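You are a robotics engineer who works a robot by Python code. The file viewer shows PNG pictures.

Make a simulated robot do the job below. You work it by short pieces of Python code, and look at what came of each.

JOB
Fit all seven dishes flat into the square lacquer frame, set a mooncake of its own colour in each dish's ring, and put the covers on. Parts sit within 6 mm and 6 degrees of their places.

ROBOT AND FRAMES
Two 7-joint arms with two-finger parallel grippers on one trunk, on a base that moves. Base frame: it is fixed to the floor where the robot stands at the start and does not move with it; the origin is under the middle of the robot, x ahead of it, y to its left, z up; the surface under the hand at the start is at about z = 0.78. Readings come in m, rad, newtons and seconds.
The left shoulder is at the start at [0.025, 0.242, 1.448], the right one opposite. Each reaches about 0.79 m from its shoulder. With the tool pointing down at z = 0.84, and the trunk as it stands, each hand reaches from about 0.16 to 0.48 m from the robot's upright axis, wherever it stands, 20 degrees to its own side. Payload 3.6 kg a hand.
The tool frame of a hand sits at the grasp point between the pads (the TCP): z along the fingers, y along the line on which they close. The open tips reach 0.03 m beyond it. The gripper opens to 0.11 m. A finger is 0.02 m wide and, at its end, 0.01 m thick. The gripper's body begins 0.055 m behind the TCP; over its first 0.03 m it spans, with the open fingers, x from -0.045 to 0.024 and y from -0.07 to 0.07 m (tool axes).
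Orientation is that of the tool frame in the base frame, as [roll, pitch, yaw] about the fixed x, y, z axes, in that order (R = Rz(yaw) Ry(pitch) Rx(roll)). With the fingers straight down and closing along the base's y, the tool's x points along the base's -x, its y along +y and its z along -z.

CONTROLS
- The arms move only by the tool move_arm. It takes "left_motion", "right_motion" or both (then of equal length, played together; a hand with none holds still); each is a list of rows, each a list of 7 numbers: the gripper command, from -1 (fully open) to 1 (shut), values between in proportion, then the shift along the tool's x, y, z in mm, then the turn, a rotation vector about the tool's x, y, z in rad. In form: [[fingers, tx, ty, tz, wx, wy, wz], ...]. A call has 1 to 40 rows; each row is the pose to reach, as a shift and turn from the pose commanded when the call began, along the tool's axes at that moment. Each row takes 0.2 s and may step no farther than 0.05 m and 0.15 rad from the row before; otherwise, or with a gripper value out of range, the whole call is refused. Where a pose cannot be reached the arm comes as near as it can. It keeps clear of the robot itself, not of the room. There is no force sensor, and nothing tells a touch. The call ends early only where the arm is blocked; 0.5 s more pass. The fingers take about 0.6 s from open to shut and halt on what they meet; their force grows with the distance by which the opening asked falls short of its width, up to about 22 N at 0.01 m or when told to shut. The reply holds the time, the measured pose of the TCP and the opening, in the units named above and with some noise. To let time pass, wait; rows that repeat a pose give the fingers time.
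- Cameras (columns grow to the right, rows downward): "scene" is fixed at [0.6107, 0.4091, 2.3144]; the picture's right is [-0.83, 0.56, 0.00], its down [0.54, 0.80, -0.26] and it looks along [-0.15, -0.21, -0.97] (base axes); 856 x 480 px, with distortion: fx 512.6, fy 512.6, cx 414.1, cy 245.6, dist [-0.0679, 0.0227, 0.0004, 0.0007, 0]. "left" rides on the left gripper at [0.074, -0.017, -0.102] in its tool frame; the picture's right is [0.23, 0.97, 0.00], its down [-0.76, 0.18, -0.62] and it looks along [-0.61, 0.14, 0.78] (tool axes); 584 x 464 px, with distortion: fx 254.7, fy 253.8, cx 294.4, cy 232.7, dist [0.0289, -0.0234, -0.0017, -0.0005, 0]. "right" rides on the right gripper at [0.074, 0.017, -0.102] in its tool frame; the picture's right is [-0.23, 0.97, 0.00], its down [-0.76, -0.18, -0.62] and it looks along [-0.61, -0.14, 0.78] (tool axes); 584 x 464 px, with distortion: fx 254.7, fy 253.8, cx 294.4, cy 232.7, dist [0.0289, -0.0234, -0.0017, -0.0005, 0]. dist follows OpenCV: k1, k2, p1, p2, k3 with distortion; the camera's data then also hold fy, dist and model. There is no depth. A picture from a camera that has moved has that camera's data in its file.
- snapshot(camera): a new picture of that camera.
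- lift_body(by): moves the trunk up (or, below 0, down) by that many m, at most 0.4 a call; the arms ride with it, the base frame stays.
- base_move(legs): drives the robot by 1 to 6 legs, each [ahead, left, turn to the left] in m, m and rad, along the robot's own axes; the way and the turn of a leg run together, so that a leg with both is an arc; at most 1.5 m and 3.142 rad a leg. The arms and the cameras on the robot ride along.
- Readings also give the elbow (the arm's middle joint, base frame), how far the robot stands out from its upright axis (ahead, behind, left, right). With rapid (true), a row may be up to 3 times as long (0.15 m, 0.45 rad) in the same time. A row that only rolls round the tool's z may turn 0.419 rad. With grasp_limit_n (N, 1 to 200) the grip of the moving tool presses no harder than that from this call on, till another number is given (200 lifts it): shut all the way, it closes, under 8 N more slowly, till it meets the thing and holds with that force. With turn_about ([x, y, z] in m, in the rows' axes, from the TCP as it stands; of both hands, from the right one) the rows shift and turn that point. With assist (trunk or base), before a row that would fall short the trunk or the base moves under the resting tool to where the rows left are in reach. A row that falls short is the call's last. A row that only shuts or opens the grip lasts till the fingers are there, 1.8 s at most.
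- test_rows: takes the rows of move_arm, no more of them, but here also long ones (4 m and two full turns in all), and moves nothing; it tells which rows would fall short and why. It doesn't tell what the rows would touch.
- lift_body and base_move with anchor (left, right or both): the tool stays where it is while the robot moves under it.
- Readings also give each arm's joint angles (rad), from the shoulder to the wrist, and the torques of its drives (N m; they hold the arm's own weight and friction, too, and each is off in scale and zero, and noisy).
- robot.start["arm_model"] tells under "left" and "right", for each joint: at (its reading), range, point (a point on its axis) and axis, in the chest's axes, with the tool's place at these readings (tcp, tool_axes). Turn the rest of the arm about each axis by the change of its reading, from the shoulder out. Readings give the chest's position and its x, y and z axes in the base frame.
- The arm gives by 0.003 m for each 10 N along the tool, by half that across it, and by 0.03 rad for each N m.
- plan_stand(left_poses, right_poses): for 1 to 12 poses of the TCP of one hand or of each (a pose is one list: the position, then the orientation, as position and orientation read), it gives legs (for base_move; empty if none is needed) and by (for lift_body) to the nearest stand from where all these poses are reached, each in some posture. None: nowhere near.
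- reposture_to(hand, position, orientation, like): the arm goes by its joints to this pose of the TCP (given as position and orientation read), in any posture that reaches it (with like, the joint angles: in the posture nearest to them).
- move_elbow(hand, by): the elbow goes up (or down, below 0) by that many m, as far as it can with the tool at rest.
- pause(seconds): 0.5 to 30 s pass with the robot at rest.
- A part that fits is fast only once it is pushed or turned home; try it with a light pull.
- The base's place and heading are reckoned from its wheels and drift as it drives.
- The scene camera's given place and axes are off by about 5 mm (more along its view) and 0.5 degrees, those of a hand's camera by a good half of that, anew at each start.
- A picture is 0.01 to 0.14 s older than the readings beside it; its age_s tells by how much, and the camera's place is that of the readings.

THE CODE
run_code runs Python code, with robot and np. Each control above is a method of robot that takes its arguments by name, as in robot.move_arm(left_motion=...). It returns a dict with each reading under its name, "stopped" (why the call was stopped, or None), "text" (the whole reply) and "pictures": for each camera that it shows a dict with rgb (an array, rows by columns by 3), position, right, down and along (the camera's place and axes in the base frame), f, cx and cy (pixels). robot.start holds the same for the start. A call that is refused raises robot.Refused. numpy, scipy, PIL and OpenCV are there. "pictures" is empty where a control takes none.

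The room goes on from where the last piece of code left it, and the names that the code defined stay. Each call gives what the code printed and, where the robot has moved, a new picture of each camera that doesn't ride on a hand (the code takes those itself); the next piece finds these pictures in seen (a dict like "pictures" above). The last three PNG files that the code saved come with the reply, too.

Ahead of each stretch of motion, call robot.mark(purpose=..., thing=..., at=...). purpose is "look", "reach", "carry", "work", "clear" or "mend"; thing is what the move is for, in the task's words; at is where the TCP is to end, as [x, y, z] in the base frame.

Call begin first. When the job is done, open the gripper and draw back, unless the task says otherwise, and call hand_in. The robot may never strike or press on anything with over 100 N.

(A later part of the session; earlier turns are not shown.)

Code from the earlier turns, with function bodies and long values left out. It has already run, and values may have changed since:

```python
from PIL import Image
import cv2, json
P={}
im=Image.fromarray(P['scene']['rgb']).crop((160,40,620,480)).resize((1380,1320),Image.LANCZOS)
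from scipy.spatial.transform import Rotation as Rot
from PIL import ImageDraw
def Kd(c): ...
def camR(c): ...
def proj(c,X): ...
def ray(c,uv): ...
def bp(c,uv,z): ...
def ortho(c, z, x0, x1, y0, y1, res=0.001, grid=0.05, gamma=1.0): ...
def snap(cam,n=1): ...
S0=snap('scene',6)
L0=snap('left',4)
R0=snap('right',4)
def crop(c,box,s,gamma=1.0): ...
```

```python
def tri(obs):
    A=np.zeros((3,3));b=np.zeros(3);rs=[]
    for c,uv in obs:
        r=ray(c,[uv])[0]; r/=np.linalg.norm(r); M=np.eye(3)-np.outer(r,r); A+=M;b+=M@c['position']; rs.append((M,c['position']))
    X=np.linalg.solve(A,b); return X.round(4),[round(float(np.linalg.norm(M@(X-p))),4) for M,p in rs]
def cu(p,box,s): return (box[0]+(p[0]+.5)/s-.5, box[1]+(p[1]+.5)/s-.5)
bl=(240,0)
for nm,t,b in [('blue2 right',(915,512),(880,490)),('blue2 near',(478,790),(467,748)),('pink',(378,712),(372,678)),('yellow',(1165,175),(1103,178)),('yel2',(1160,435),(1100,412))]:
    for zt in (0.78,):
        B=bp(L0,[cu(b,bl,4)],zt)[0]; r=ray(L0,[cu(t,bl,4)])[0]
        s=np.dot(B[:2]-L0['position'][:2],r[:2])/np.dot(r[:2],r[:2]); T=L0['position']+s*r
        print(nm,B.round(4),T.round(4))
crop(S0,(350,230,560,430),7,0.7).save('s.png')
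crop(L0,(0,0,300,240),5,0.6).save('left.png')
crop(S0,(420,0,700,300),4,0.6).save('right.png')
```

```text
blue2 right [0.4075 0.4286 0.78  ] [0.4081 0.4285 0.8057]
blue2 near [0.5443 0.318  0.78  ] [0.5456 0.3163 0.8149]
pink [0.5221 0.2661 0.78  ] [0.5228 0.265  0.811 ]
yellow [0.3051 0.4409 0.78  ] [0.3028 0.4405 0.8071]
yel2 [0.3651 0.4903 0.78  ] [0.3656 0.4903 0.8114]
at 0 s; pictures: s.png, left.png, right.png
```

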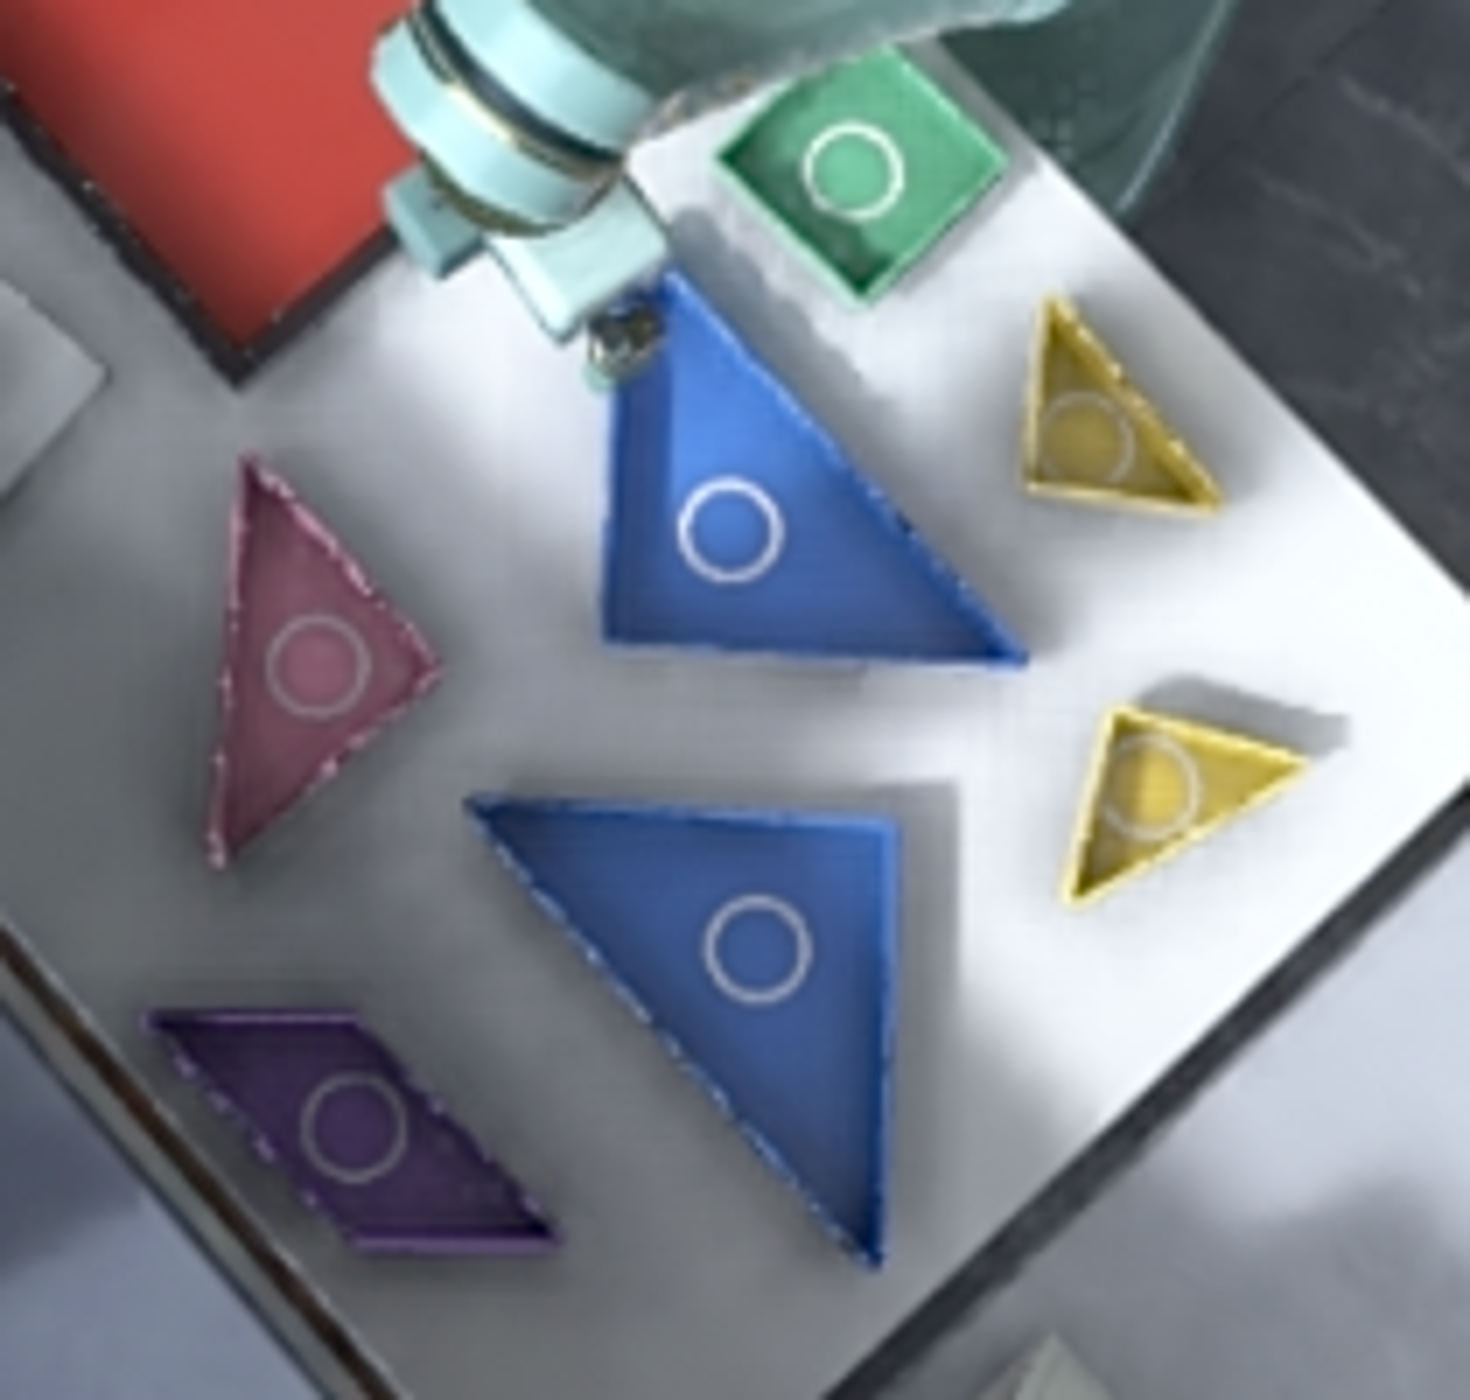

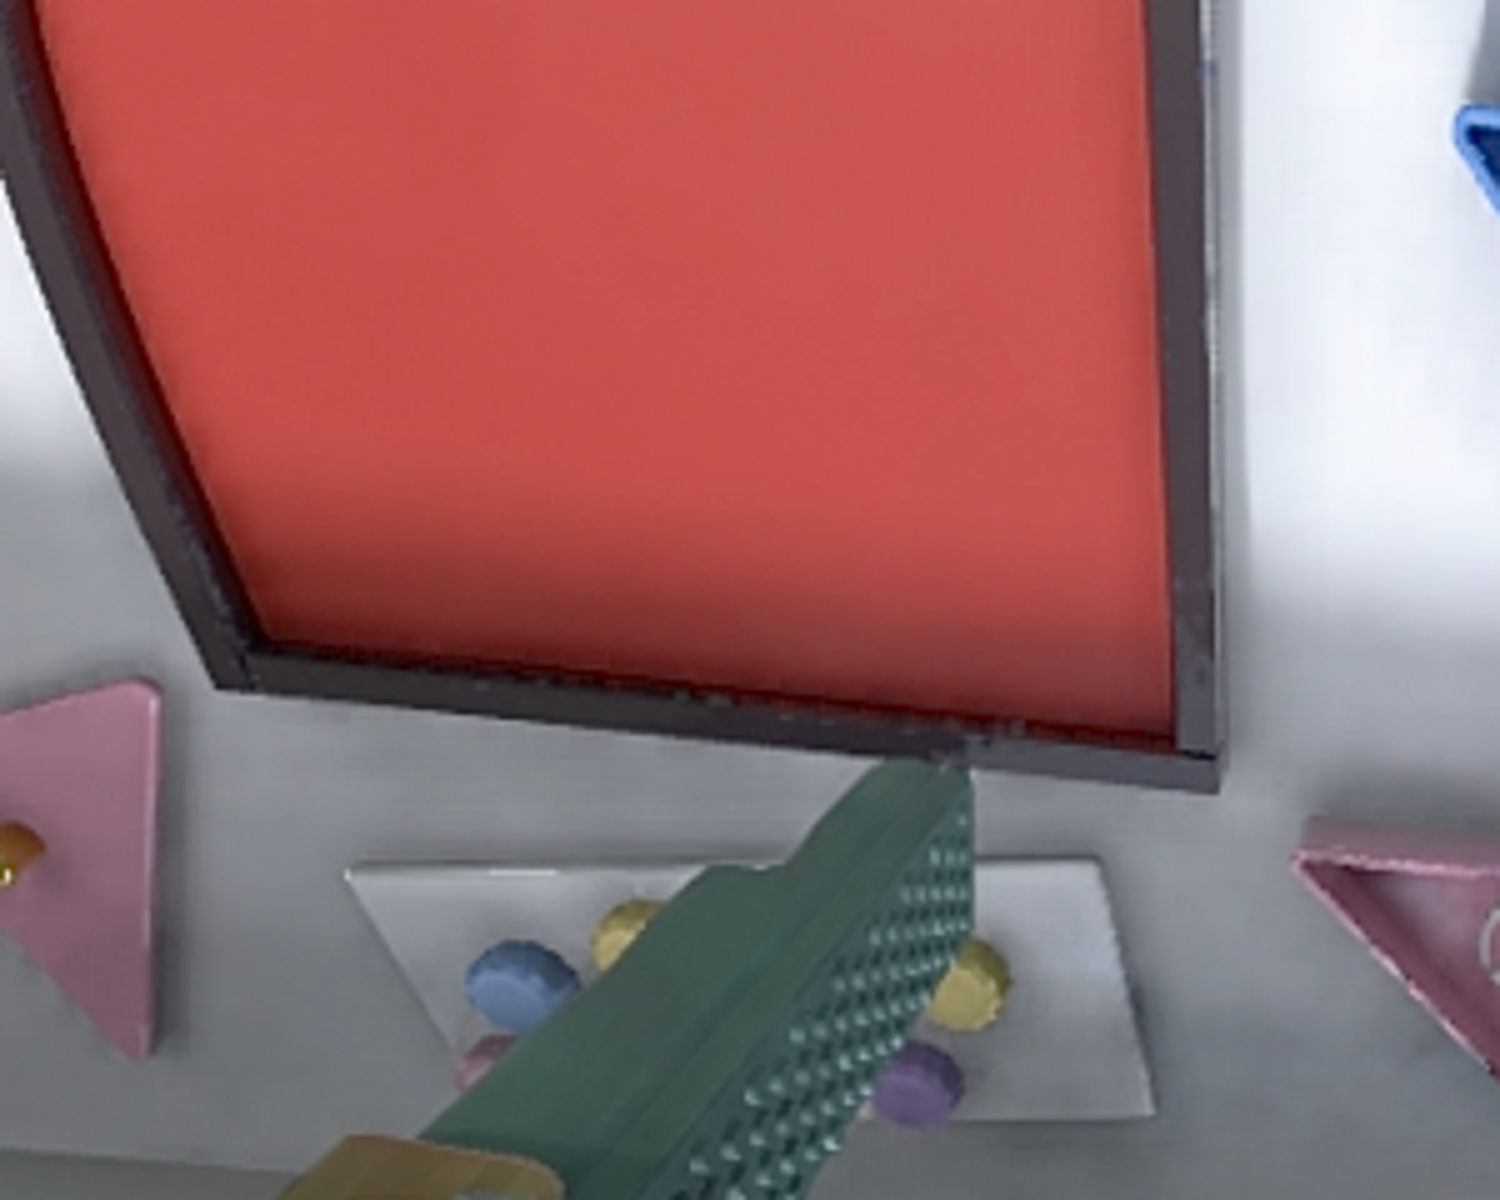

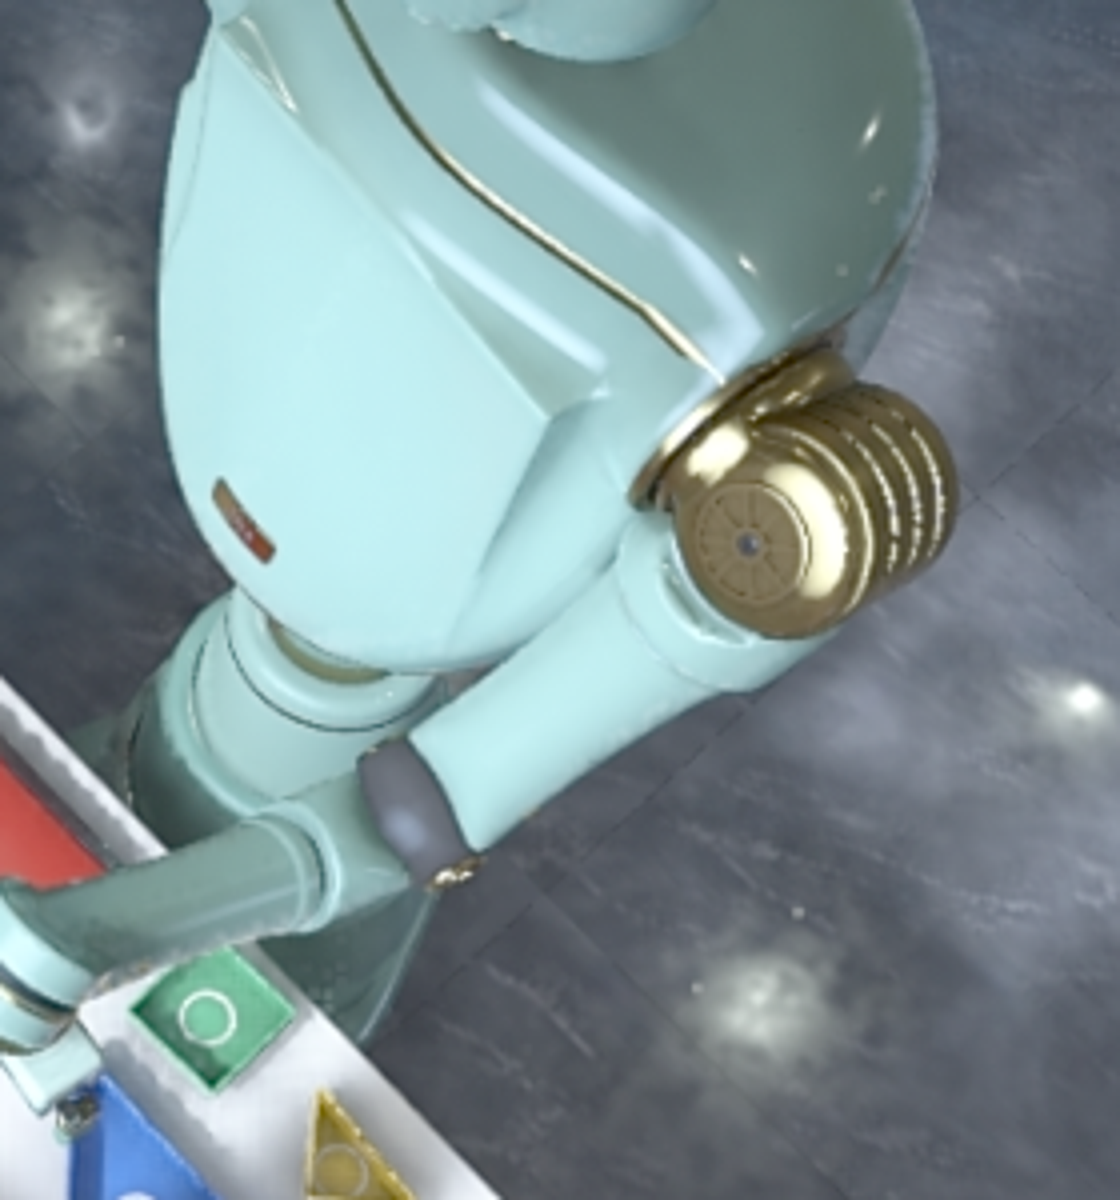

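```python
bs=(350,230)
for nm,l,s in [('ring b1',(554,336),(730,529)),('ring b2',(790,676),(758,950)),('ring pink',(272,756),(319,666)),('b1 C',(505,572),(606,638)),('b1 B',(1018,208),(1022,659)),('b2 R',(912,514),(895,820)),('b2 far',(1030,830),(877,1268)),('b2 near',(478,786),(470,800)),('pink R',(376,714),(438,675)),('pink a',(80,688),(248,458)),('pink b',(320,935),(217,862))]:
    print(nm,tri([(L0,cu(l,bl,4)),(S0,cu(s,bs,7))]))
for nm,l,r in [('frame far right outer top',(217,686),(1377,1016))]:
    print(nm,tri([(L0,cu(l,(0,0),5)),(R0,cu(r,(0,0),4))]))
print('frame far left',tri([(L0,cu((1218,793),(0,0),5)),(S0,cu((238,388),bs,7))]))
print('frame far left',tri([(L0,cu((1218,793),(0,0),5)),(R0,cu((1129,390),(0,0),2))]))
ortho(L0,0.81,0.28,0.48,0.13,0.45,0.00025,grid=0.02,gamma=0.7).save('left.png')
ortho(R0,0.80,0.25,0.60,-0.25,0.15,0.0003,grid=0.02,gamma=0.6).save('right.png')
crop(R0,(300,150,584,290),5,0.6).save('s.png')
```

```text
ring b1 (array([0.3862, 0.2876, 0.7821]), [0.0021, 0.0021])
ring b2 (array([0.4792, 0.4384, 0.7819]), [0.0026, 0.0026])
ring pink (array([0.564 , 0.236 , 0.7843]), [0.0027, 0.0027])
b1 C (array([0.4593, 0.2967, 0.8035]), [0.0028, 0.0028])
b1 B (array([0.3198, 0.4041, 0.8043]), [0.0018, 0.0018])
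b2 R (array([0.4052, 0.4269, 0.8094]), [0.0035, 0.0035])
b2 far (array([0.5142, 0.5683, 0.8036]), [0.0023, 0.0023])
b2 near (array([0.5446, 0.3201, 0.8095]), [0.003, 0.003])
pink R (array([0.5259, 0.2692, 0.8025]), [0.0029, 0.0029])
pink a (array([0.5401, 0.149 , 0.8087]), [0.0021, 0.0021])
pink b (array([0.6448, 0.2813, 0.8005]), [0.0029, 0.0029])
frame far right outer top (array([ 0.5653, -0.1737,  0.8044]), [0.0039, 0.0039])
frame far left (array([0.5266, 0.1207, 0.8035]), [0.0019, 0.0019])
frame far left (array([0.5272, 0.1187, 0.8063]), [0.0014, 0.0014])
at 0 s; pictures: left.png, right.png, s.png
```

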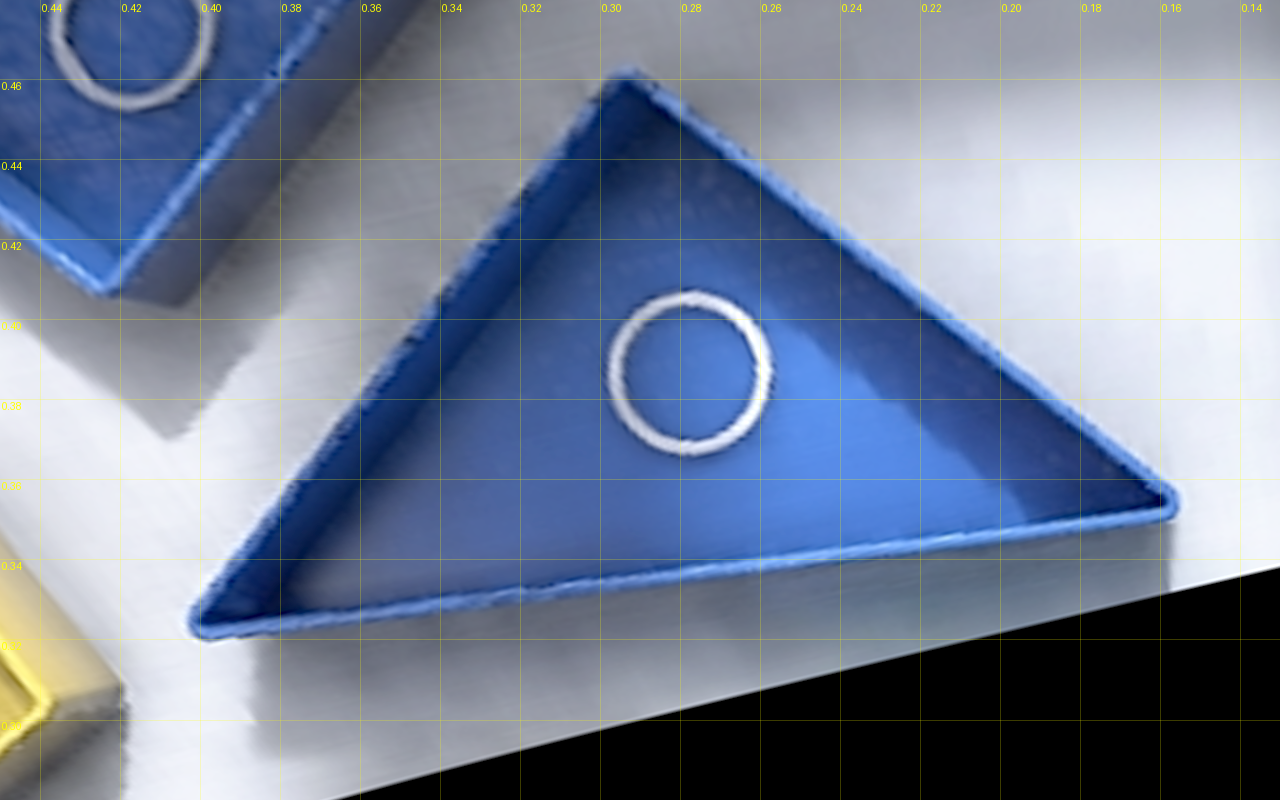

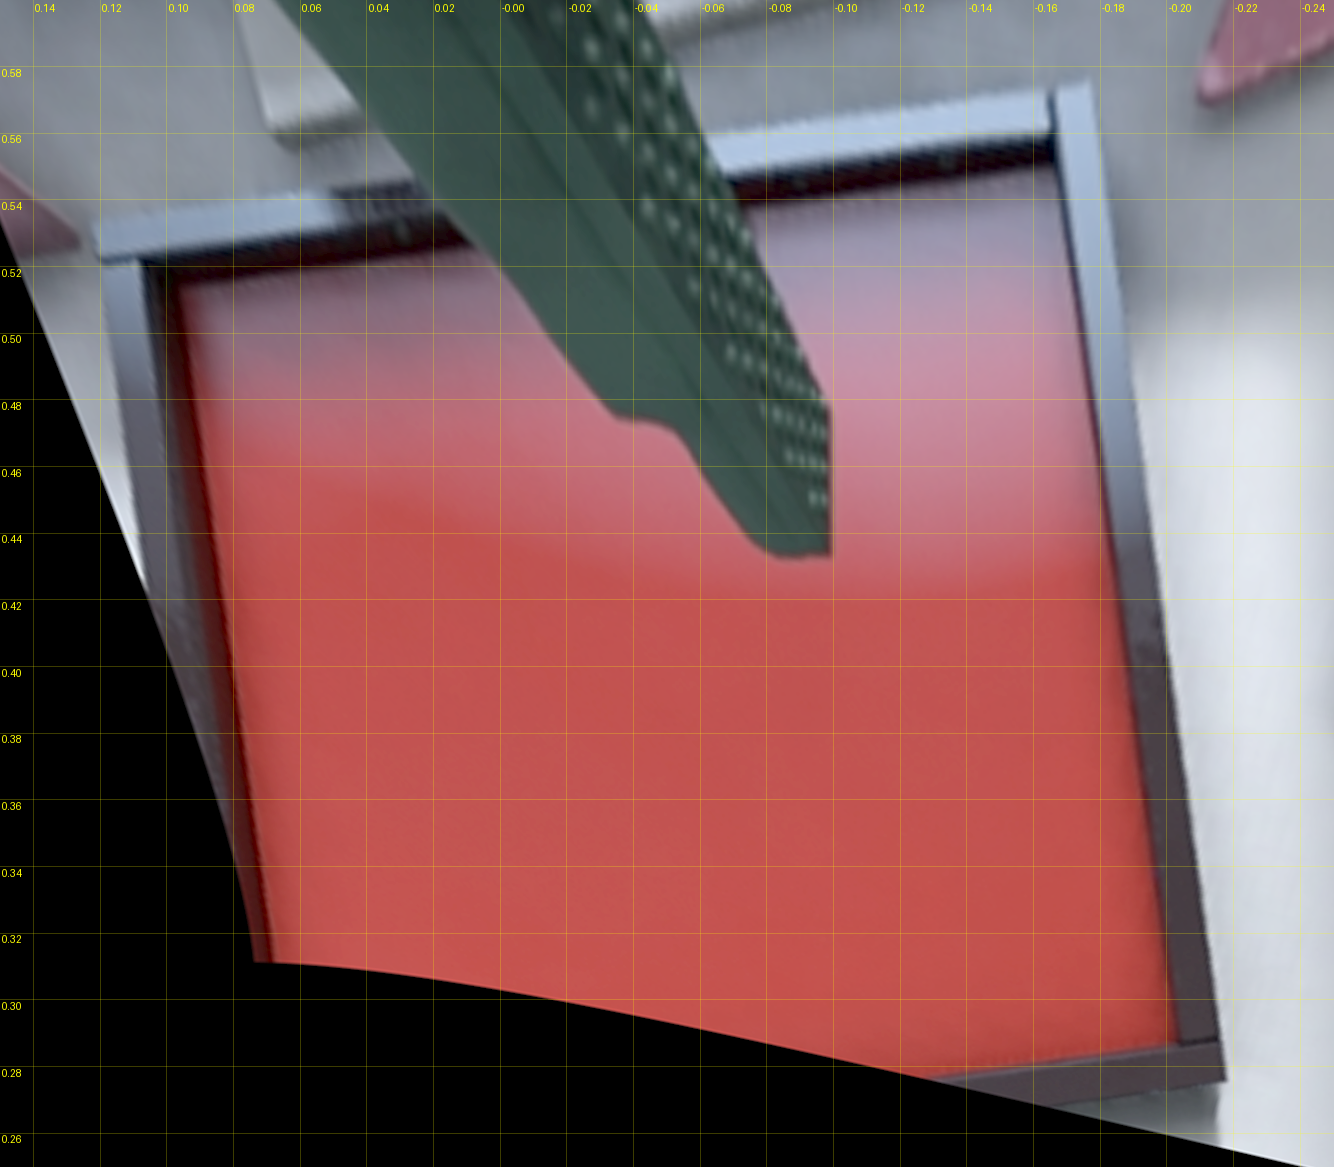

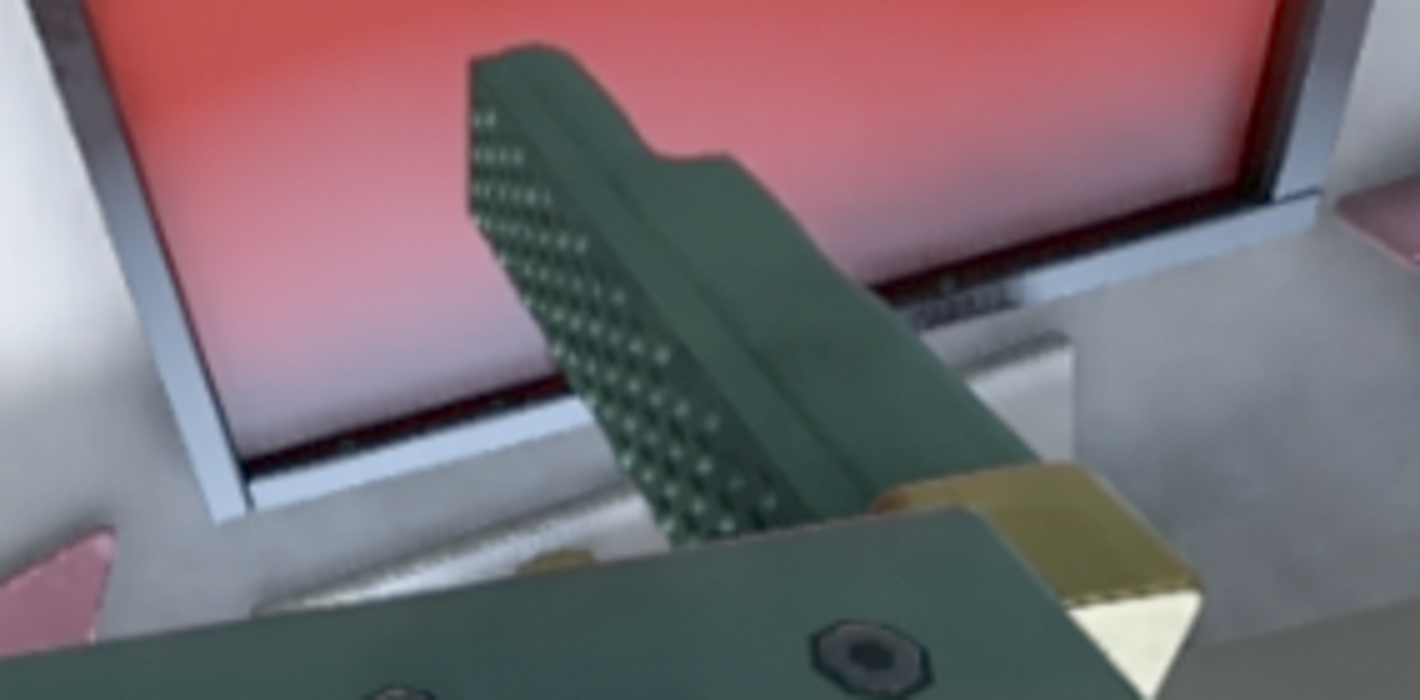

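```python
def ps(x,y,z=0.83,yaw=np.pi): return [x,y,z,np.pi,0,yaw]
tests={
 'dishes':dict(left_poses=[ps(0.53,0.45),ps(0.335,0.28),ps(0.62,0.42),ps(0.3,0.5),ps(0.21,0.34),ps(0.54,-0.03),ps(0.49,-0.17),ps(0.28,-0.13)]),
 'purple':dict(left_poses=[ps(0.62,0.42)]),
 'blue2':dict(left_poses=[ps(0.53,0.45),ps(0.54,-0.03)]),
 'cakesR':dict(right_poses=[ps(0.705,-0.128),ps(0.67,0.02),ps(0.4,0.05),ps(0.32,-0.15)]),
 'cakesL':dict(left_poses=[ps(0.705,-0.128),ps(0.67,0.02),ps(0.4,0.05),ps(0.32,-0.15)]),
 'green':dict(right_poses=[ps(0.735,-0.49)]),
 'covers':dict(right_poses=[ps(0.735,-0.49),ps(0.6,-0.5),ps(0.4,0.05,0.86),ps(0.5,-0.03,0.86)]),
}
for k,v in tests.items():
    try:
        r=robot.plan_stand(**v); print(k,r['text'] if isinstance(r,dict) else r)
    except Exception as e: print(k,'ERR',e)
r=robot.test_rows(left_motion=[[-1,-100,270,250,0,0,0]]); print(r)
```

```text
dishes legs: [[0.075, 0.0, 0.0], [0.0, 0.0, -0.524]]
by: -0.2
purple legs: [[0.075, 0.075, 0.0]]
by: -0.3
blue2 legs: [[0.075, 0.0, 0.0]]
by: -0.3
cakesR legs: [[0.0, 0.0, 1.047]]
by: -0.2
cakesL legs: [[0.075, -0.075, 0.0], [0.0, 0.0, -1.047]]
by: -0.2
green legs: [[0.15, -0.15, 0.0], [0.0, 0.0, 0.262]]
by: -0.3
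covers legs: [[0.075, -0.15, 0.0], [0.0, 0.0, 0.524]]
by: -0.3
{'stopped': None, 'text': 'left hand would fall short: row 1 (row 1: the arm is stretched; short by 0.116 m and 0.0 rad; the last pose is in reach with the trunk moved by -0.25 m; with assist the robot looks for a place from which the rows are in reach)', 'left hand would fall short': 'row 1 (row 1: the arm is stretched; short by 0.116 m and 0.0 rad; the last pose is in reach with the trunk moved by -0.25 m; with assist the robot looks for a place from which the rows are in reach)', 'pictures': {}}
at 0 s; pictures: scene
```

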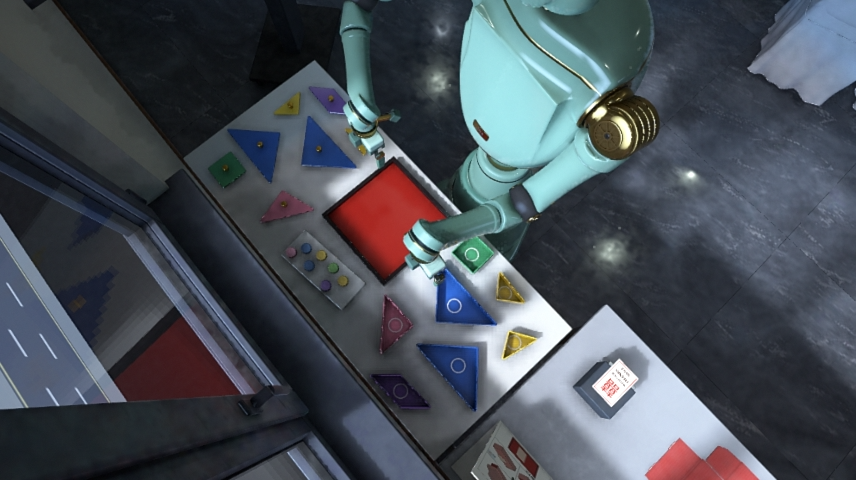

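```python
for x in (0.62,0.66,0.7,0.75,0.8,0.85,0.95):
    r=robot.plan_stand(left_poses=[ps(x,0.0)],right_poses=[ps(x,0.0)]); print(x,r['text'].replace('\n',' '))
AM=robot.start['arm_model']
def fk(h,q,full=False):
    m=AM[h]; R=np.eye(3); t=np.zeros(3); pts=[];axs=[]
    for i in range(7):
        p=np.array(m['point'][i]); a=np.array(m['axis'][i]); a=a/np.linalg.norm(a)
        pts.append(R@p+t); axs.append(R@a)
        Ri=Rot.from_rotvec(a*(q[i]-m['at'][i])).as_matrix()
        t=R@(p-Ri@p)+t; R=R@Ri
    T=np.array(m['tool_axes']).T
    if full: return R@np.array(m['tcp'])+t,R@T,np.array(pts),np.array(axs)
    return R@np.array(m['tcp'])+t,R@T
for h in ('left','right'):
    q=np.array(AM[h]['at'])
    for e in (0.035,0.2,0.4,0.6,1.0,2.5):
        q[3]=e; p,R,pts,axs=fk(h,q,True); print(h,e,np.linalg.norm(pts[5]-pts[1]).round(4),np.linalg.norm(pts[5]-p).round(4))
a=(255*(S0['rgb']/255.)**0.5).astype(np.uint8)
Image.fromarray(a).crop((400,110,560,290)).resize((1120,1260),Image.BICUBIC).save('s.png')
```

```text
0.62 legs: [[0.15, -0.15, 0.0], [0.0, 0.0, 0.262]] by: -0.3
0.66 legs: [[0.15, -0.15, 0.0], [0.0, 0.0, 0.262]] by: -0.3
0.7 legs: [[0.15, -0.15, 0.0], [0.0, 0.0, 0.262]] by: -0.3
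0.75 legs: None by: None
0.8 legs: None by: None
0.85 legs: None by: None
0.95 legs: None by: None
left 0.035 0.6008 0.19
left 0.2 0.6027 0.19
left 0.4 0.5996 0.19
left 0.6 0.5904 0.19
left 1.0 0.5545 0.19
left 2.5 0.2455 0.19
right 0.035 0.6009 0.19
right 0.2 0.6028 0.19
right 0.4 0.5996 0.19
right 0.6 0.5905 0.19
right 1.0 0.5546 0.19
right 2.5 0.2456 0.19
at 0 s; pictures: scene, s.png
```

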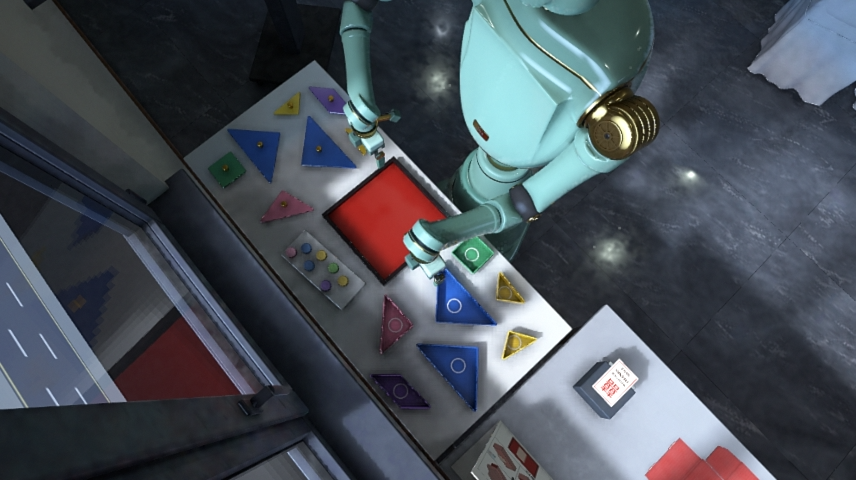

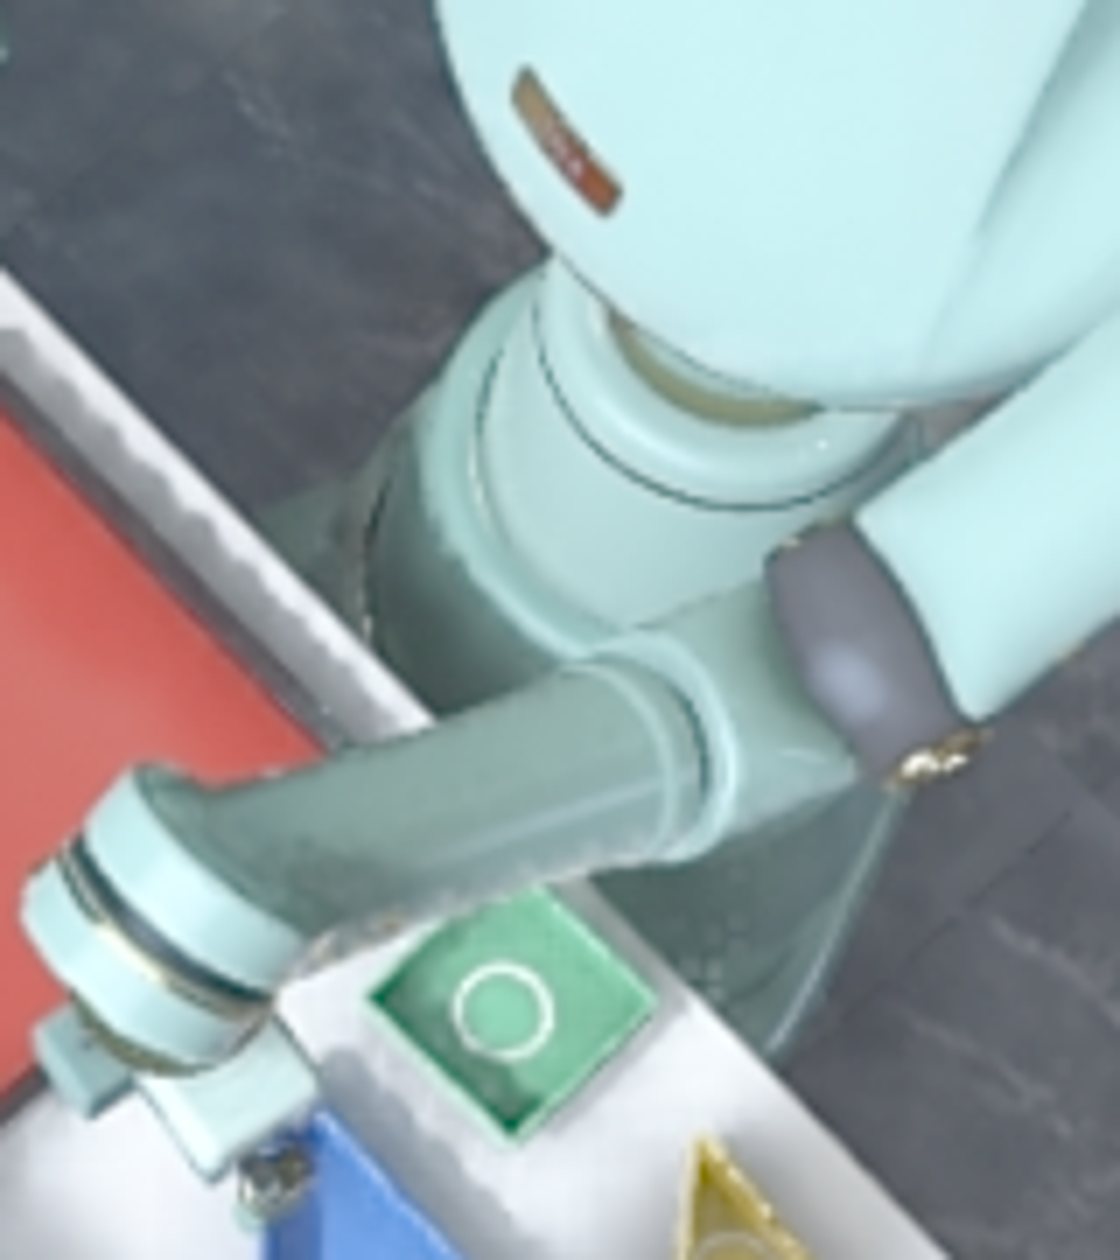

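```python
for x,y in ((-0.75,0),(-0.85,0),(-1.0,0),(-1.3,0),(-0.3,1.1),(0.72,0),(0.74,0),(0.7,-0.3),(0.75,-0.3),(0.7,0.3),(0.66,0.3),(0.6,0.45)):
    r=robot.plan_stand(left_poses=[ps(x,y)],right_poses=[ps(x,y)]); print(x,y,r['text'].replace('\n',' '))
b=(400,110)
for nm,pts in [('ring',[(535,300),(600,445),(750,508),(890,450)]),('hip',[(480,430),(520,575),(610,625)]),('hip2',[(420,430),(470,590),(560,660)]),('thigh',[(365,600),(380,490)]),('base',[(770,1055),(900,790),(255,515),(350,475)])]:
    for z in (1.1,1.0,0.9,0.8,0.6,0.25):
        print(nm,z,bp(S0,[cu(p,b,7) for p in pts],z)[:,:2].round(3).tolist())
```

```text
-0.75 0 legs: [[-0.525, 0.0, 0.0]] by: -0.1
-0.85 0 legs: [[-0.6, 0.0, 0.0]] by: -0.2
-1.0 0 legs: [[-0.75, 0.0, 0.0]] by: -0.2
-1.3 0 legs: [[-1.05, 0.0, 0.0]] by: -0.2
-0.3 1.1 legs: [[-0.15, 0.975, 0.0]] by: -0.3
0.72 0 legs: None by: None
0.74 0 legs: None by: None
0.7 -0.3 legs: [[0.15, -0.3, 0.0]] by: -0.3
0.75 -0.3 legs: None by: None
0.7 0.3 legs: None by: None
0.66 0.3 legs: None by: None
0.6 0.45 legs: None by: None
ring 1.1 [[0.154, 0.023], [0.169, 0.083], [0.138, 0.133], [0.081, 0.144]]
ring 1.0 [[0.116, -0.009], [0.132, 0.056], [0.099, 0.111], [0.038, 0.122]]
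ring 0.9 [[0.079, -0.041], [0.096, 0.029], [0.06, 0.088], [-0.006, 0.1]]
ring 0.8 [[0.041, -0.073], [0.059, 0.002], [0.021, 0.065], [-0.049, 0.078]]
ring 0.6 [[-0.034, -0.136], [-0.014, -0.052], [-0.057, 0.02], [-0.136, 0.035]]
ring 0.25 [[-0.166, -0.248], [-0.141, -0.146], [-0.193, -0.06], [-0.289, -0.042]]
hip 1.1 [[0.201, 0.053], [0.223, 0.107], [0.207, 0.141]]
hip 1.0 [[0.168, 0.024], [0.191, 0.082], [0.174, 0.119]]
hip 0.9 [[0.134, -0.005], [0.159, 0.058], [0.141, 0.097]]
hip 0.8 [[0.1, -0.035], [0.127, 0.033], [0.107, 0.075]]
hip 0.6 [[0.033, -0.093], [0.063, -0.017], [0.041, 0.031]]
hip 0.25 [[-0.085, -0.196], [-0.049, -0.104], [-0.075, -0.047]]
hip2 1.1 [[0.22, 0.041], [0.241, 0.102], [0.23, 0.142]]
hip2 1.0 [[0.187, 0.011], [0.211, 0.077], [0.199, 0.12]]
hip2 0.9 [[0.155, -0.02], [0.18, 0.051], [0.167, 0.098]]
hip2 0.8 [[0.123, -0.05], [0.15, 0.026], [0.136, 0.076]]
hip2 0.6 [[0.059, -0.111], [0.089, -0.025], [0.073, 0.032]]
hip2 0.25 [[-0.054, -0.217], [-0.018, -0.113], [-0.037, -0.045]]
thigh 1.1 [[0.275, 0.084], [0.245, 0.052]]
thigh 1.0 [[0.247, 0.057], [0.215, 0.023]]
thigh 0.9 [[0.219, 0.03], [0.185, -0.007]]
thigh 0.8 [[0.192, 0.003], [0.155, -0.036]]
thigh 0.6 [[0.136, -0.05], [0.095, -0.095]]
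thigh 0.25 [[0.039, -0.144], [-0.01, -0.198]]
base 1.1 [[0.255, 0.301], [0.158, 0.249], [0.289, 0.034], [0.251, 0.041]]
base 1.0 [[0.226, 0.292], [0.121, 0.236], [0.262, 0.004], [0.221, 0.011]]
base 0.9 [[0.197, 0.283], [0.084, 0.223], [0.235, -0.027], [0.192, -0.02]]
base 0.8 [[0.167, 0.274], [0.047, 0.21], [0.209, -0.058], [0.162, -0.05]]
base 0.6 [[0.109, 0.256], [-0.028, 0.184], [0.156, -0.12], [0.103, -0.11]]
base 0.25 [[0.006, 0.225], [-0.158, 0.138], [0.063, -0.228], [-0.001, -0.216]]
at 0 s; pictures: scene
```

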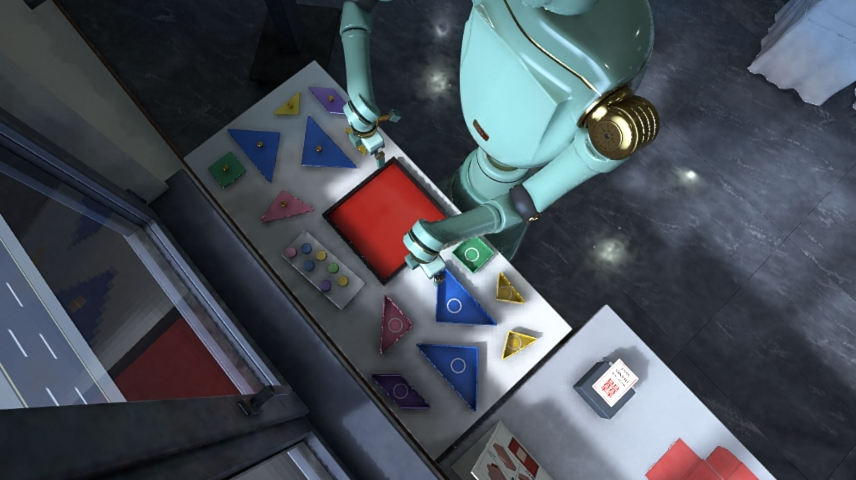

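```python
def bpy(c,uv,y=0):
    r=ray(c,uv); t=(y-c['position'][1])/r[:,1]; return c['position']+r*t[:,None]
print('logo',bpy(S0,[cu((567,140),b,7)]))
im=Image.fromarray(a).crop((400,0,680,290)).resize((1120,1160),Image.BICUBIC); d=ImageDraw.Draw(im)
for x in (0,0.05,0.1,0.15,0.2):
    pts=proj(S0,[[x,0,z] for z in np.arange(0.7,1.6,0.1)]); pts=(pts+.5-[400,0])*4
    d.line([tuple(p) for p in pts],fill='red')
    for p,z in zip(pts,np.arange(0.7,1.6,0.1)): d.ellipse([p[0]-2,p[1]-2,p[0]+2,p[1]+2],fill='red'); d.text(tuple(p+3),'%.2f,%.1f'%(x,z),fill='blue')
im.save('s.png')
# how far does each trunk height reach straight ahead of the left shoulder?
for x in (0.45,0.5,0.53,0.56,0.58,0.6,0.62,0.65,0.7):
    r=robot.test_rows(left_motion=[[-1,-(x-0.4293)*1000,66,256,0,0,0]]); print(x,r['text'][:200])
```

```text
logo [[0.1328858  0.         1.16642818]]
0.45 left hand would fall short: row 1 (row 1: the arm is stretched; short by 0.004 m and 0.0 rad; another posture of the arm reaches the last pose; with assist the robot looks for a place from which the r
0.5 left hand would fall short: row 1 (row 1: the arm is stretched; short by 0.049 m and 0.0 rad; the last pose is in reach with the trunk moved by -0.15 m; with assist the robot looks for a place from wh
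0.53 left hand would fall short: row 1 (row 1: the arm is stretched; short by 0.073 m and 0.0 rad; the last pose is in reach with the trunk moved by -0.15 m; with assist the robot looks for a place from wh
0.56 left hand would fall short: row 1 (row 1: the arm is stretched; short by 0.098 m and 0.0 rad; the last pose is in reach with the trunk moved by -0.2 m; with assist the robot looks for a place from whi
0.58 left hand would fall short: row 1 (row 1: the arm is stretched; short by 0.114 m and 0.0 rad; the last pose is in reach with the trunk moved by -0.25 m; with assist the robot looks for a place from wh
0.6 left hand would fall short: row 1 (row 1: the arm is stretched; short by 0.13 m and 0.0 rad; the last pose is in reach with the trunk moved by -0.25 m; with assist the robot looks for a place from whi
0.62 left hand would fall short: row 1 (row 1: the arm is stretched; short by 0.144 m and 0.0 rad; the last pose is in reach with the trunk moved by -0.3 m; with assist the robot looks for a place from whi
0.65 left hand would fall short: row 1 (row 1: the arm is stretched; short by 0.167 m and 0.0 rad; the last pose is in reach with the trunk moved by -0.35 m; with assist the robot looks for a place from wh
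0.7 left hand would fall short: row 1 (row 1: the arm is stretched; short by 0.207 m and 0.0 rad; the last pose is in reach with the trunk moved by -0.45 m; with assist the robot looks for a place from wh
at 0 s; pictures: scene, s.png
```

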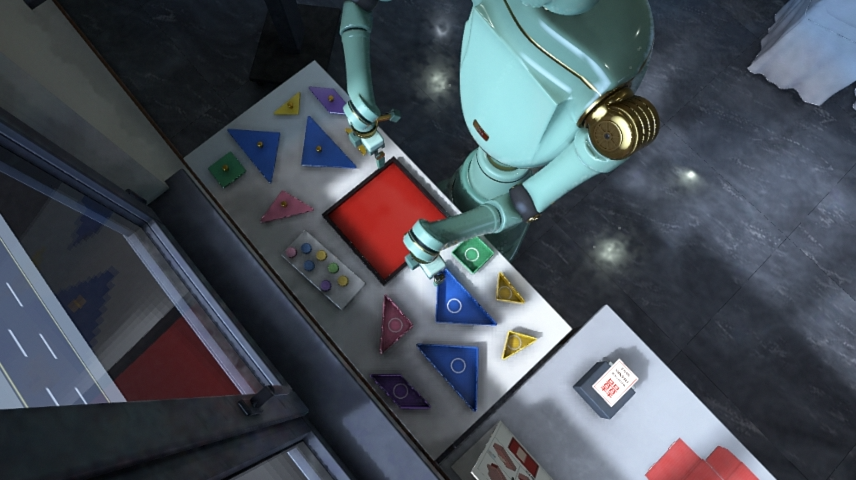

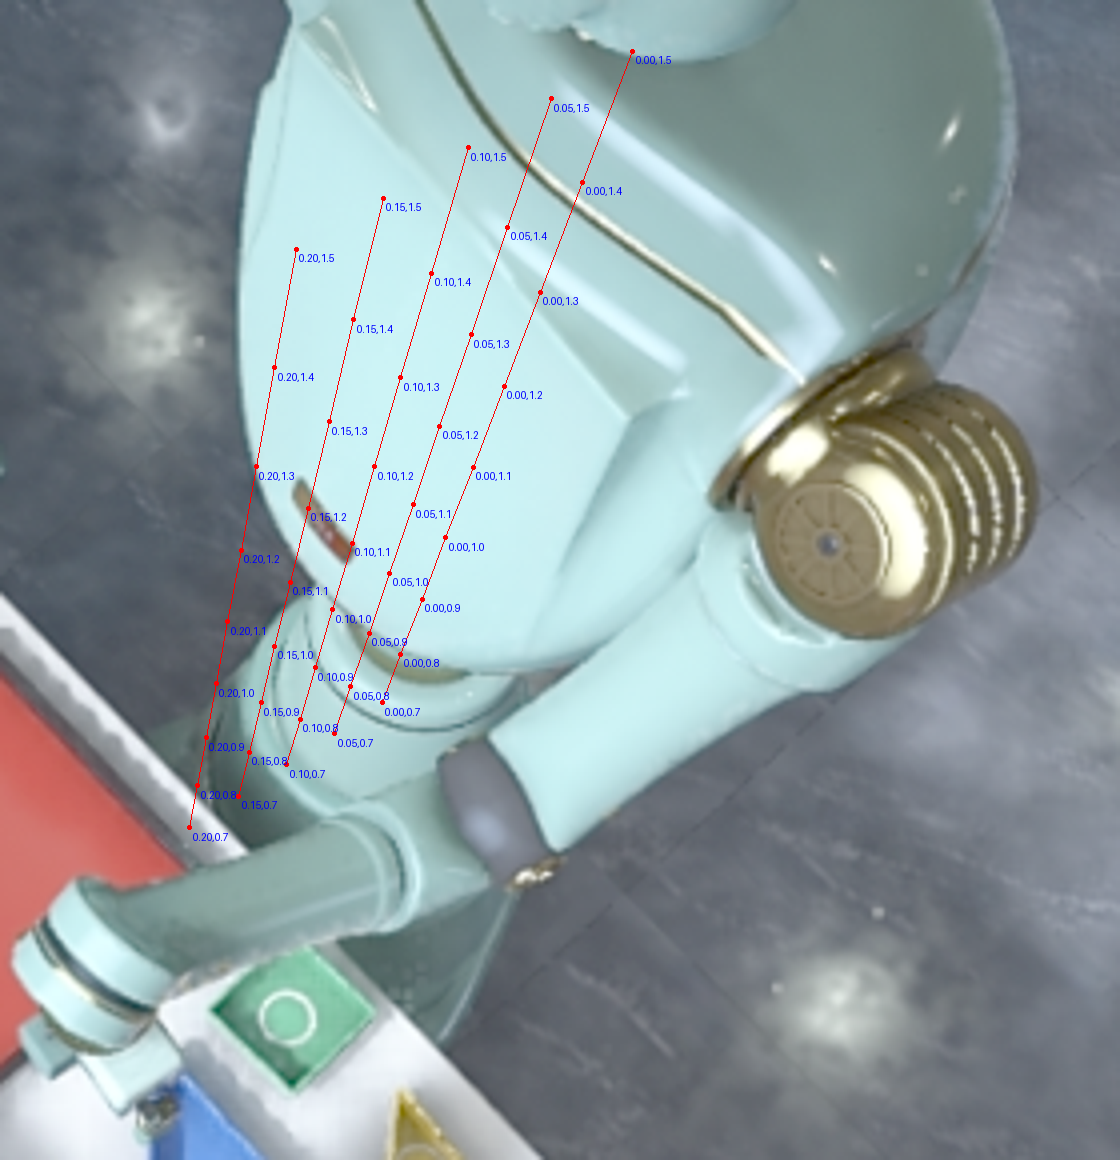

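```python
def T_of(p,rpy):
    T=np.eye(4); T[:3,:3]=Rot.from_euler('xyz',rpy).as_matrix(); T[:3,3]=p; return T
def Tdown(x,y,z,yaw): return T_of([x,y,z],[np.pi,0,yaw])
def fmt(T): return np.r_[T[:3,3]*1000].round(1).tolist(), np.degrees(Rot.from_matrix(T[:3,:3]).as_euler('xyz')).round(2).tolist()
def Tmean(Ts):
    T=np.eye(4); T[:3,3]=np.mean([t[:3,3] for t in Ts],0); T[:3,:3]=Rot.from_matrix([t[:3,:3] for t in Ts]).mean().as_matrix(); return T
VIEWS=[]; ST={}
def look(cam,n=4,tag=''):
    rs=[robot.snapshot(camera=cam) for _ in range(n)]
    ps_=[r['pictures'][cam] for r in rs]; p=dict(ps_[-1])
    p['rgb']=np.mean([q['rgb'].astype(float) for q in ps_],0).round().astype(np.uint8)
    for k in ['position','right','down','along']: p[k]=np.mean([q[k] for q in ps_],0)
    p['cam']=cam; p['tag']=tag
    for h in ('left','right'):
        p['T'+h]=Tmean([T_of(r[h+'_position'],r[h+'_orientation']) for r in rs]); ST[h]=p['T'+h]
        p['w'+h]=np.mean([r[h+'_width'] for r in rs])
    p['r']={k:v for k,v in rs[-1].items() if k not in('pictures','text')}
    p['spread']=np.std([r['left_position']+r['left_orientation'][1:2] for r in rs],0) if isinstance(rs[0]['left_position'],list) else np.std([np.r_[r['left_position'],r['left_orientation'][1]] for r in rs],0)
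    p['id']=len(VIEWS); VIEWS.append(p); return p
def brief(r):
    print('stopped:',r['stopped'])
    for k,v in r.items():
        if k in('stopped','text','pictures') : continue
        if 'torques' in k: continue
        print(' ',k,np.round(v,4).tolist() if not isinstance(v,(str,dict,type(None))) else v)
v=look('left',6,'start'); print(v['spread'])
for cam in ('right','scene'): look(cam,6,'start')
for vv in VIEWS[:2]:
    h=vv['cam']; C=np.eye(4); C[:3,:3]=camR(vv); C[:3,3]=vv['position']; print(h,(np.linalg.inv(vv['T'+h])@C).round(4))
robot.mark(purpose='reach',thing='large blue dish',at=[0.43,0.176,0.906])
r=robot.lift_body(by=-0.18,anchor='right'); brief(r)
v=look('left',4,'low'); Image.fromarray(v['rgb']).resize((1168,928),Image.BICUBIC).save('left.png')
```

```text
Traceback (most recent call last):
  File "code10", line 27, in <module>
    v=look('left',6,'start'); print(v['spread'])
  File "code10", line 16, in look
    p['T'+h]=Tmean([T_of(r[h+'_position'],r[h+'_orientation']) for r in rs]); ST[h]=p['T'+h]
                         ~^^^^^^^^^^^^^^^
KeyError: 'left_position'
at 0 s; pictures: none, as the robot has not moved
```

```python
rs=[robot.snapshot(camera='left') for _ in range(5)]
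print(rs[0].keys(), rs[0]['text'])
for r in rs: 
    p=r['pictures']['left']; print(p['position'].tolist(),p['right'].tolist(),p['along'].tolist(),p['age_s'])
print([m for m in dir(robot) if not m.startswith('_')])
for h in ('left','right'):
    c=P[h]; C=np.eye(4); C[:3,:3]=camR(c); C[:3,3]=c['position']
    print((np.linalg.inv(T_of(robot.start[h+'_position'],robot.start[h+'_orientation']))@C).round(4))
    c={'left':L0,'right':R0}[h]; C=np.eye(4); C[:3,:3]=camR(c); C[:3,3]=c['position']
    print((np.linalg.inv(T_of(robot.start[h+'_position'],robot.start[h+'_orientation']))@C).round(4))
```

```text
dict_keys(['stopped', 'text', 'taken', 'pictures']) taken
[0.3566, 0.1597, 1.1869] [-0.2279, 0.9737, 0.0024] [0.6058, 0.1436, -0.7825] 0.024
[0.3566, 0.1597, 1.1869] [-0.2279, 0.9737, 0.0024] [0.6058, 0.1436, -0.7825] 0.024
[0.3566, 0.1597, 1.1869] [-0.2279, 0.9737, 0.0024] [0.6058, 0.1436, -0.7825] 0.024
[0.3566, 0.1597, 1.1869] [-0.2279, 0.9737, 0.0024] [0.6058, 0.1436, -0.7825] 0.024
[0.3566, 0.1597, 1.1869] [-0.2279, 0.9737, 0.0024] [0.6058, 0.1436, -0.7825] 0.024
['Refused', 'start']
[[ 0.2263 -0.7613 -0.6076  0.0729]
 [ 0.9741  0.1753  0.1432 -0.0162]
 [-0.0025 -0.6242  0.7812 -0.1007]
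 [ 0.      0.      0.      1.    ]]
[[ 0.2263 -0.7613 -0.6076  0.0729]
 [ 0.9741  0.1753  0.1432 -0.0162]
 [-0.0025 -0.6242  0.7812 -0.1007]
 [ 0.      0.      0.      1.    ]]
[[-0.2265 -0.7616 -0.6072  0.0748]
 [ 0.974  -0.1783 -0.1397  0.0149]
 [-0.0019 -0.6231  0.7822 -0.1023]
 [ 0.      0.      0.      1.    ]]
[[-0.2265 -0.7616 -0.6072  0.0748]
 [ 0.974  -0.1783 -0.1397  0.0149]
 [-0.0019 -0.6231  0.7822 -0.1023]
 [ 0.      0.      0.      1.    ]]
at 0 s; pictures: none, as the robot has not moved
```

```python
print('pixel diff between snapshots',np.abs(rs[0]['pictures']['left']['rgb'].astype(int)-rs[1]['pictures']['left']['rgb']).mean())
VIEWS=[]; LAST=dict(robot.start)
def upd(r):
    global LAST
    LAST=r; return r
def Tread(h,r=None):
    r=r or LAST; return T_of(r[h+'_position'],r[h+'_orientation'])
def Cmat(c):
    C=np.eye(4); C[:3,:3]=camR(c); C[:3,3]=c['position']; return C
def addview(p,cam,tag,r=None):
    p=dict(p); p['cam']=cam; p['tag']=tag; r=r or LAST
    p['r']={k:v for k,v in r.items() if k not in('pictures','text','arm_model')}
    p['id']=len(VIEWS); VIEWS.append(p); return p
def look(cam,tag=''): return addview(robot.snapshot(camera=cam)['pictures'][cam],cam,tag)
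addview(L0,'left','start'); addview(R0,'right','start'); addview(S0,'scene','start')
robot.mark(purpose='reach',thing='large blue dish',at=[0.43,0.176,0.906])
r=upd(robot.lift_body(by=-0.18,anchor='right')); brief(r)
v=look('left','low'); Image.fromarray(v['rgb']).resize((1168,928),Image.BICUBIC).save('left.png')
print((np.linalg.inv(Tread('left'))@Cmat(v)).round(4))
v=look('right','low'); print((np.linalg.inv(Tread('right'))@Cmat(v)).round(4))
```

```text
pixel diff between snapshots 3.59934705164541
stopped: None
  time 3.1
  left_position [0.4287, 0.176, 0.8885]
  left_orientation [-3.14, -0.038, 3.141]
  left_width 0.1101
  left_joint angles [0.37, -0.171, -0.047, 1.73, 1.124, -2.854, 1.311]
  left_elbow [0.1643, 0.1857, 0.9808]
  right_position [0.357, -0.2047, 0.9984]
  right_orientation [-3.14, 0.0, 3.141]
  right_width 0.11
  right_joint angles [1.23, 0.915, -1.37, 2.224, 1.93, -1.972, 1.923]
  right_elbow [0.2462, -0.4702, 1.1818]
  trunk travel left (down, up) [-0.381, 0.382]
  robot x, y, heading [-0.0009, -0.0004, -0.001]
  stands out [0.491, 0.27, 0.303, 0.538]
  chest position [0.0303, 0.0005, 1.2695]
  chest axes [[0.9964, 0.0, -0.0848], [0.0, 1.0, 0.0001], [0.0848, -0.0001, 0.9964]]
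[[ 2.253e-01 -7.620e-01 -6.071e-01  7.200e-02]
 [ 9.743e-01  1.766e-01  1.399e-01 -1.660e-02]
 [ 6.000e-04 -6.230e-01  7.822e-01 -1.027e-01]
 [ 0.000e+00  0.000e+00  0.000e+00  1.000e+00]]
[[-0.2263 -0.7609 -0.6082  0.0727]
 [ 0.9741 -0.1782 -0.1395  0.0154]
 [-0.0023 -0.624   0.7814 -0.1023]
 [ 0.      0.      0.      1.    ]]
at 3 s; pictures: scene, left.png
```

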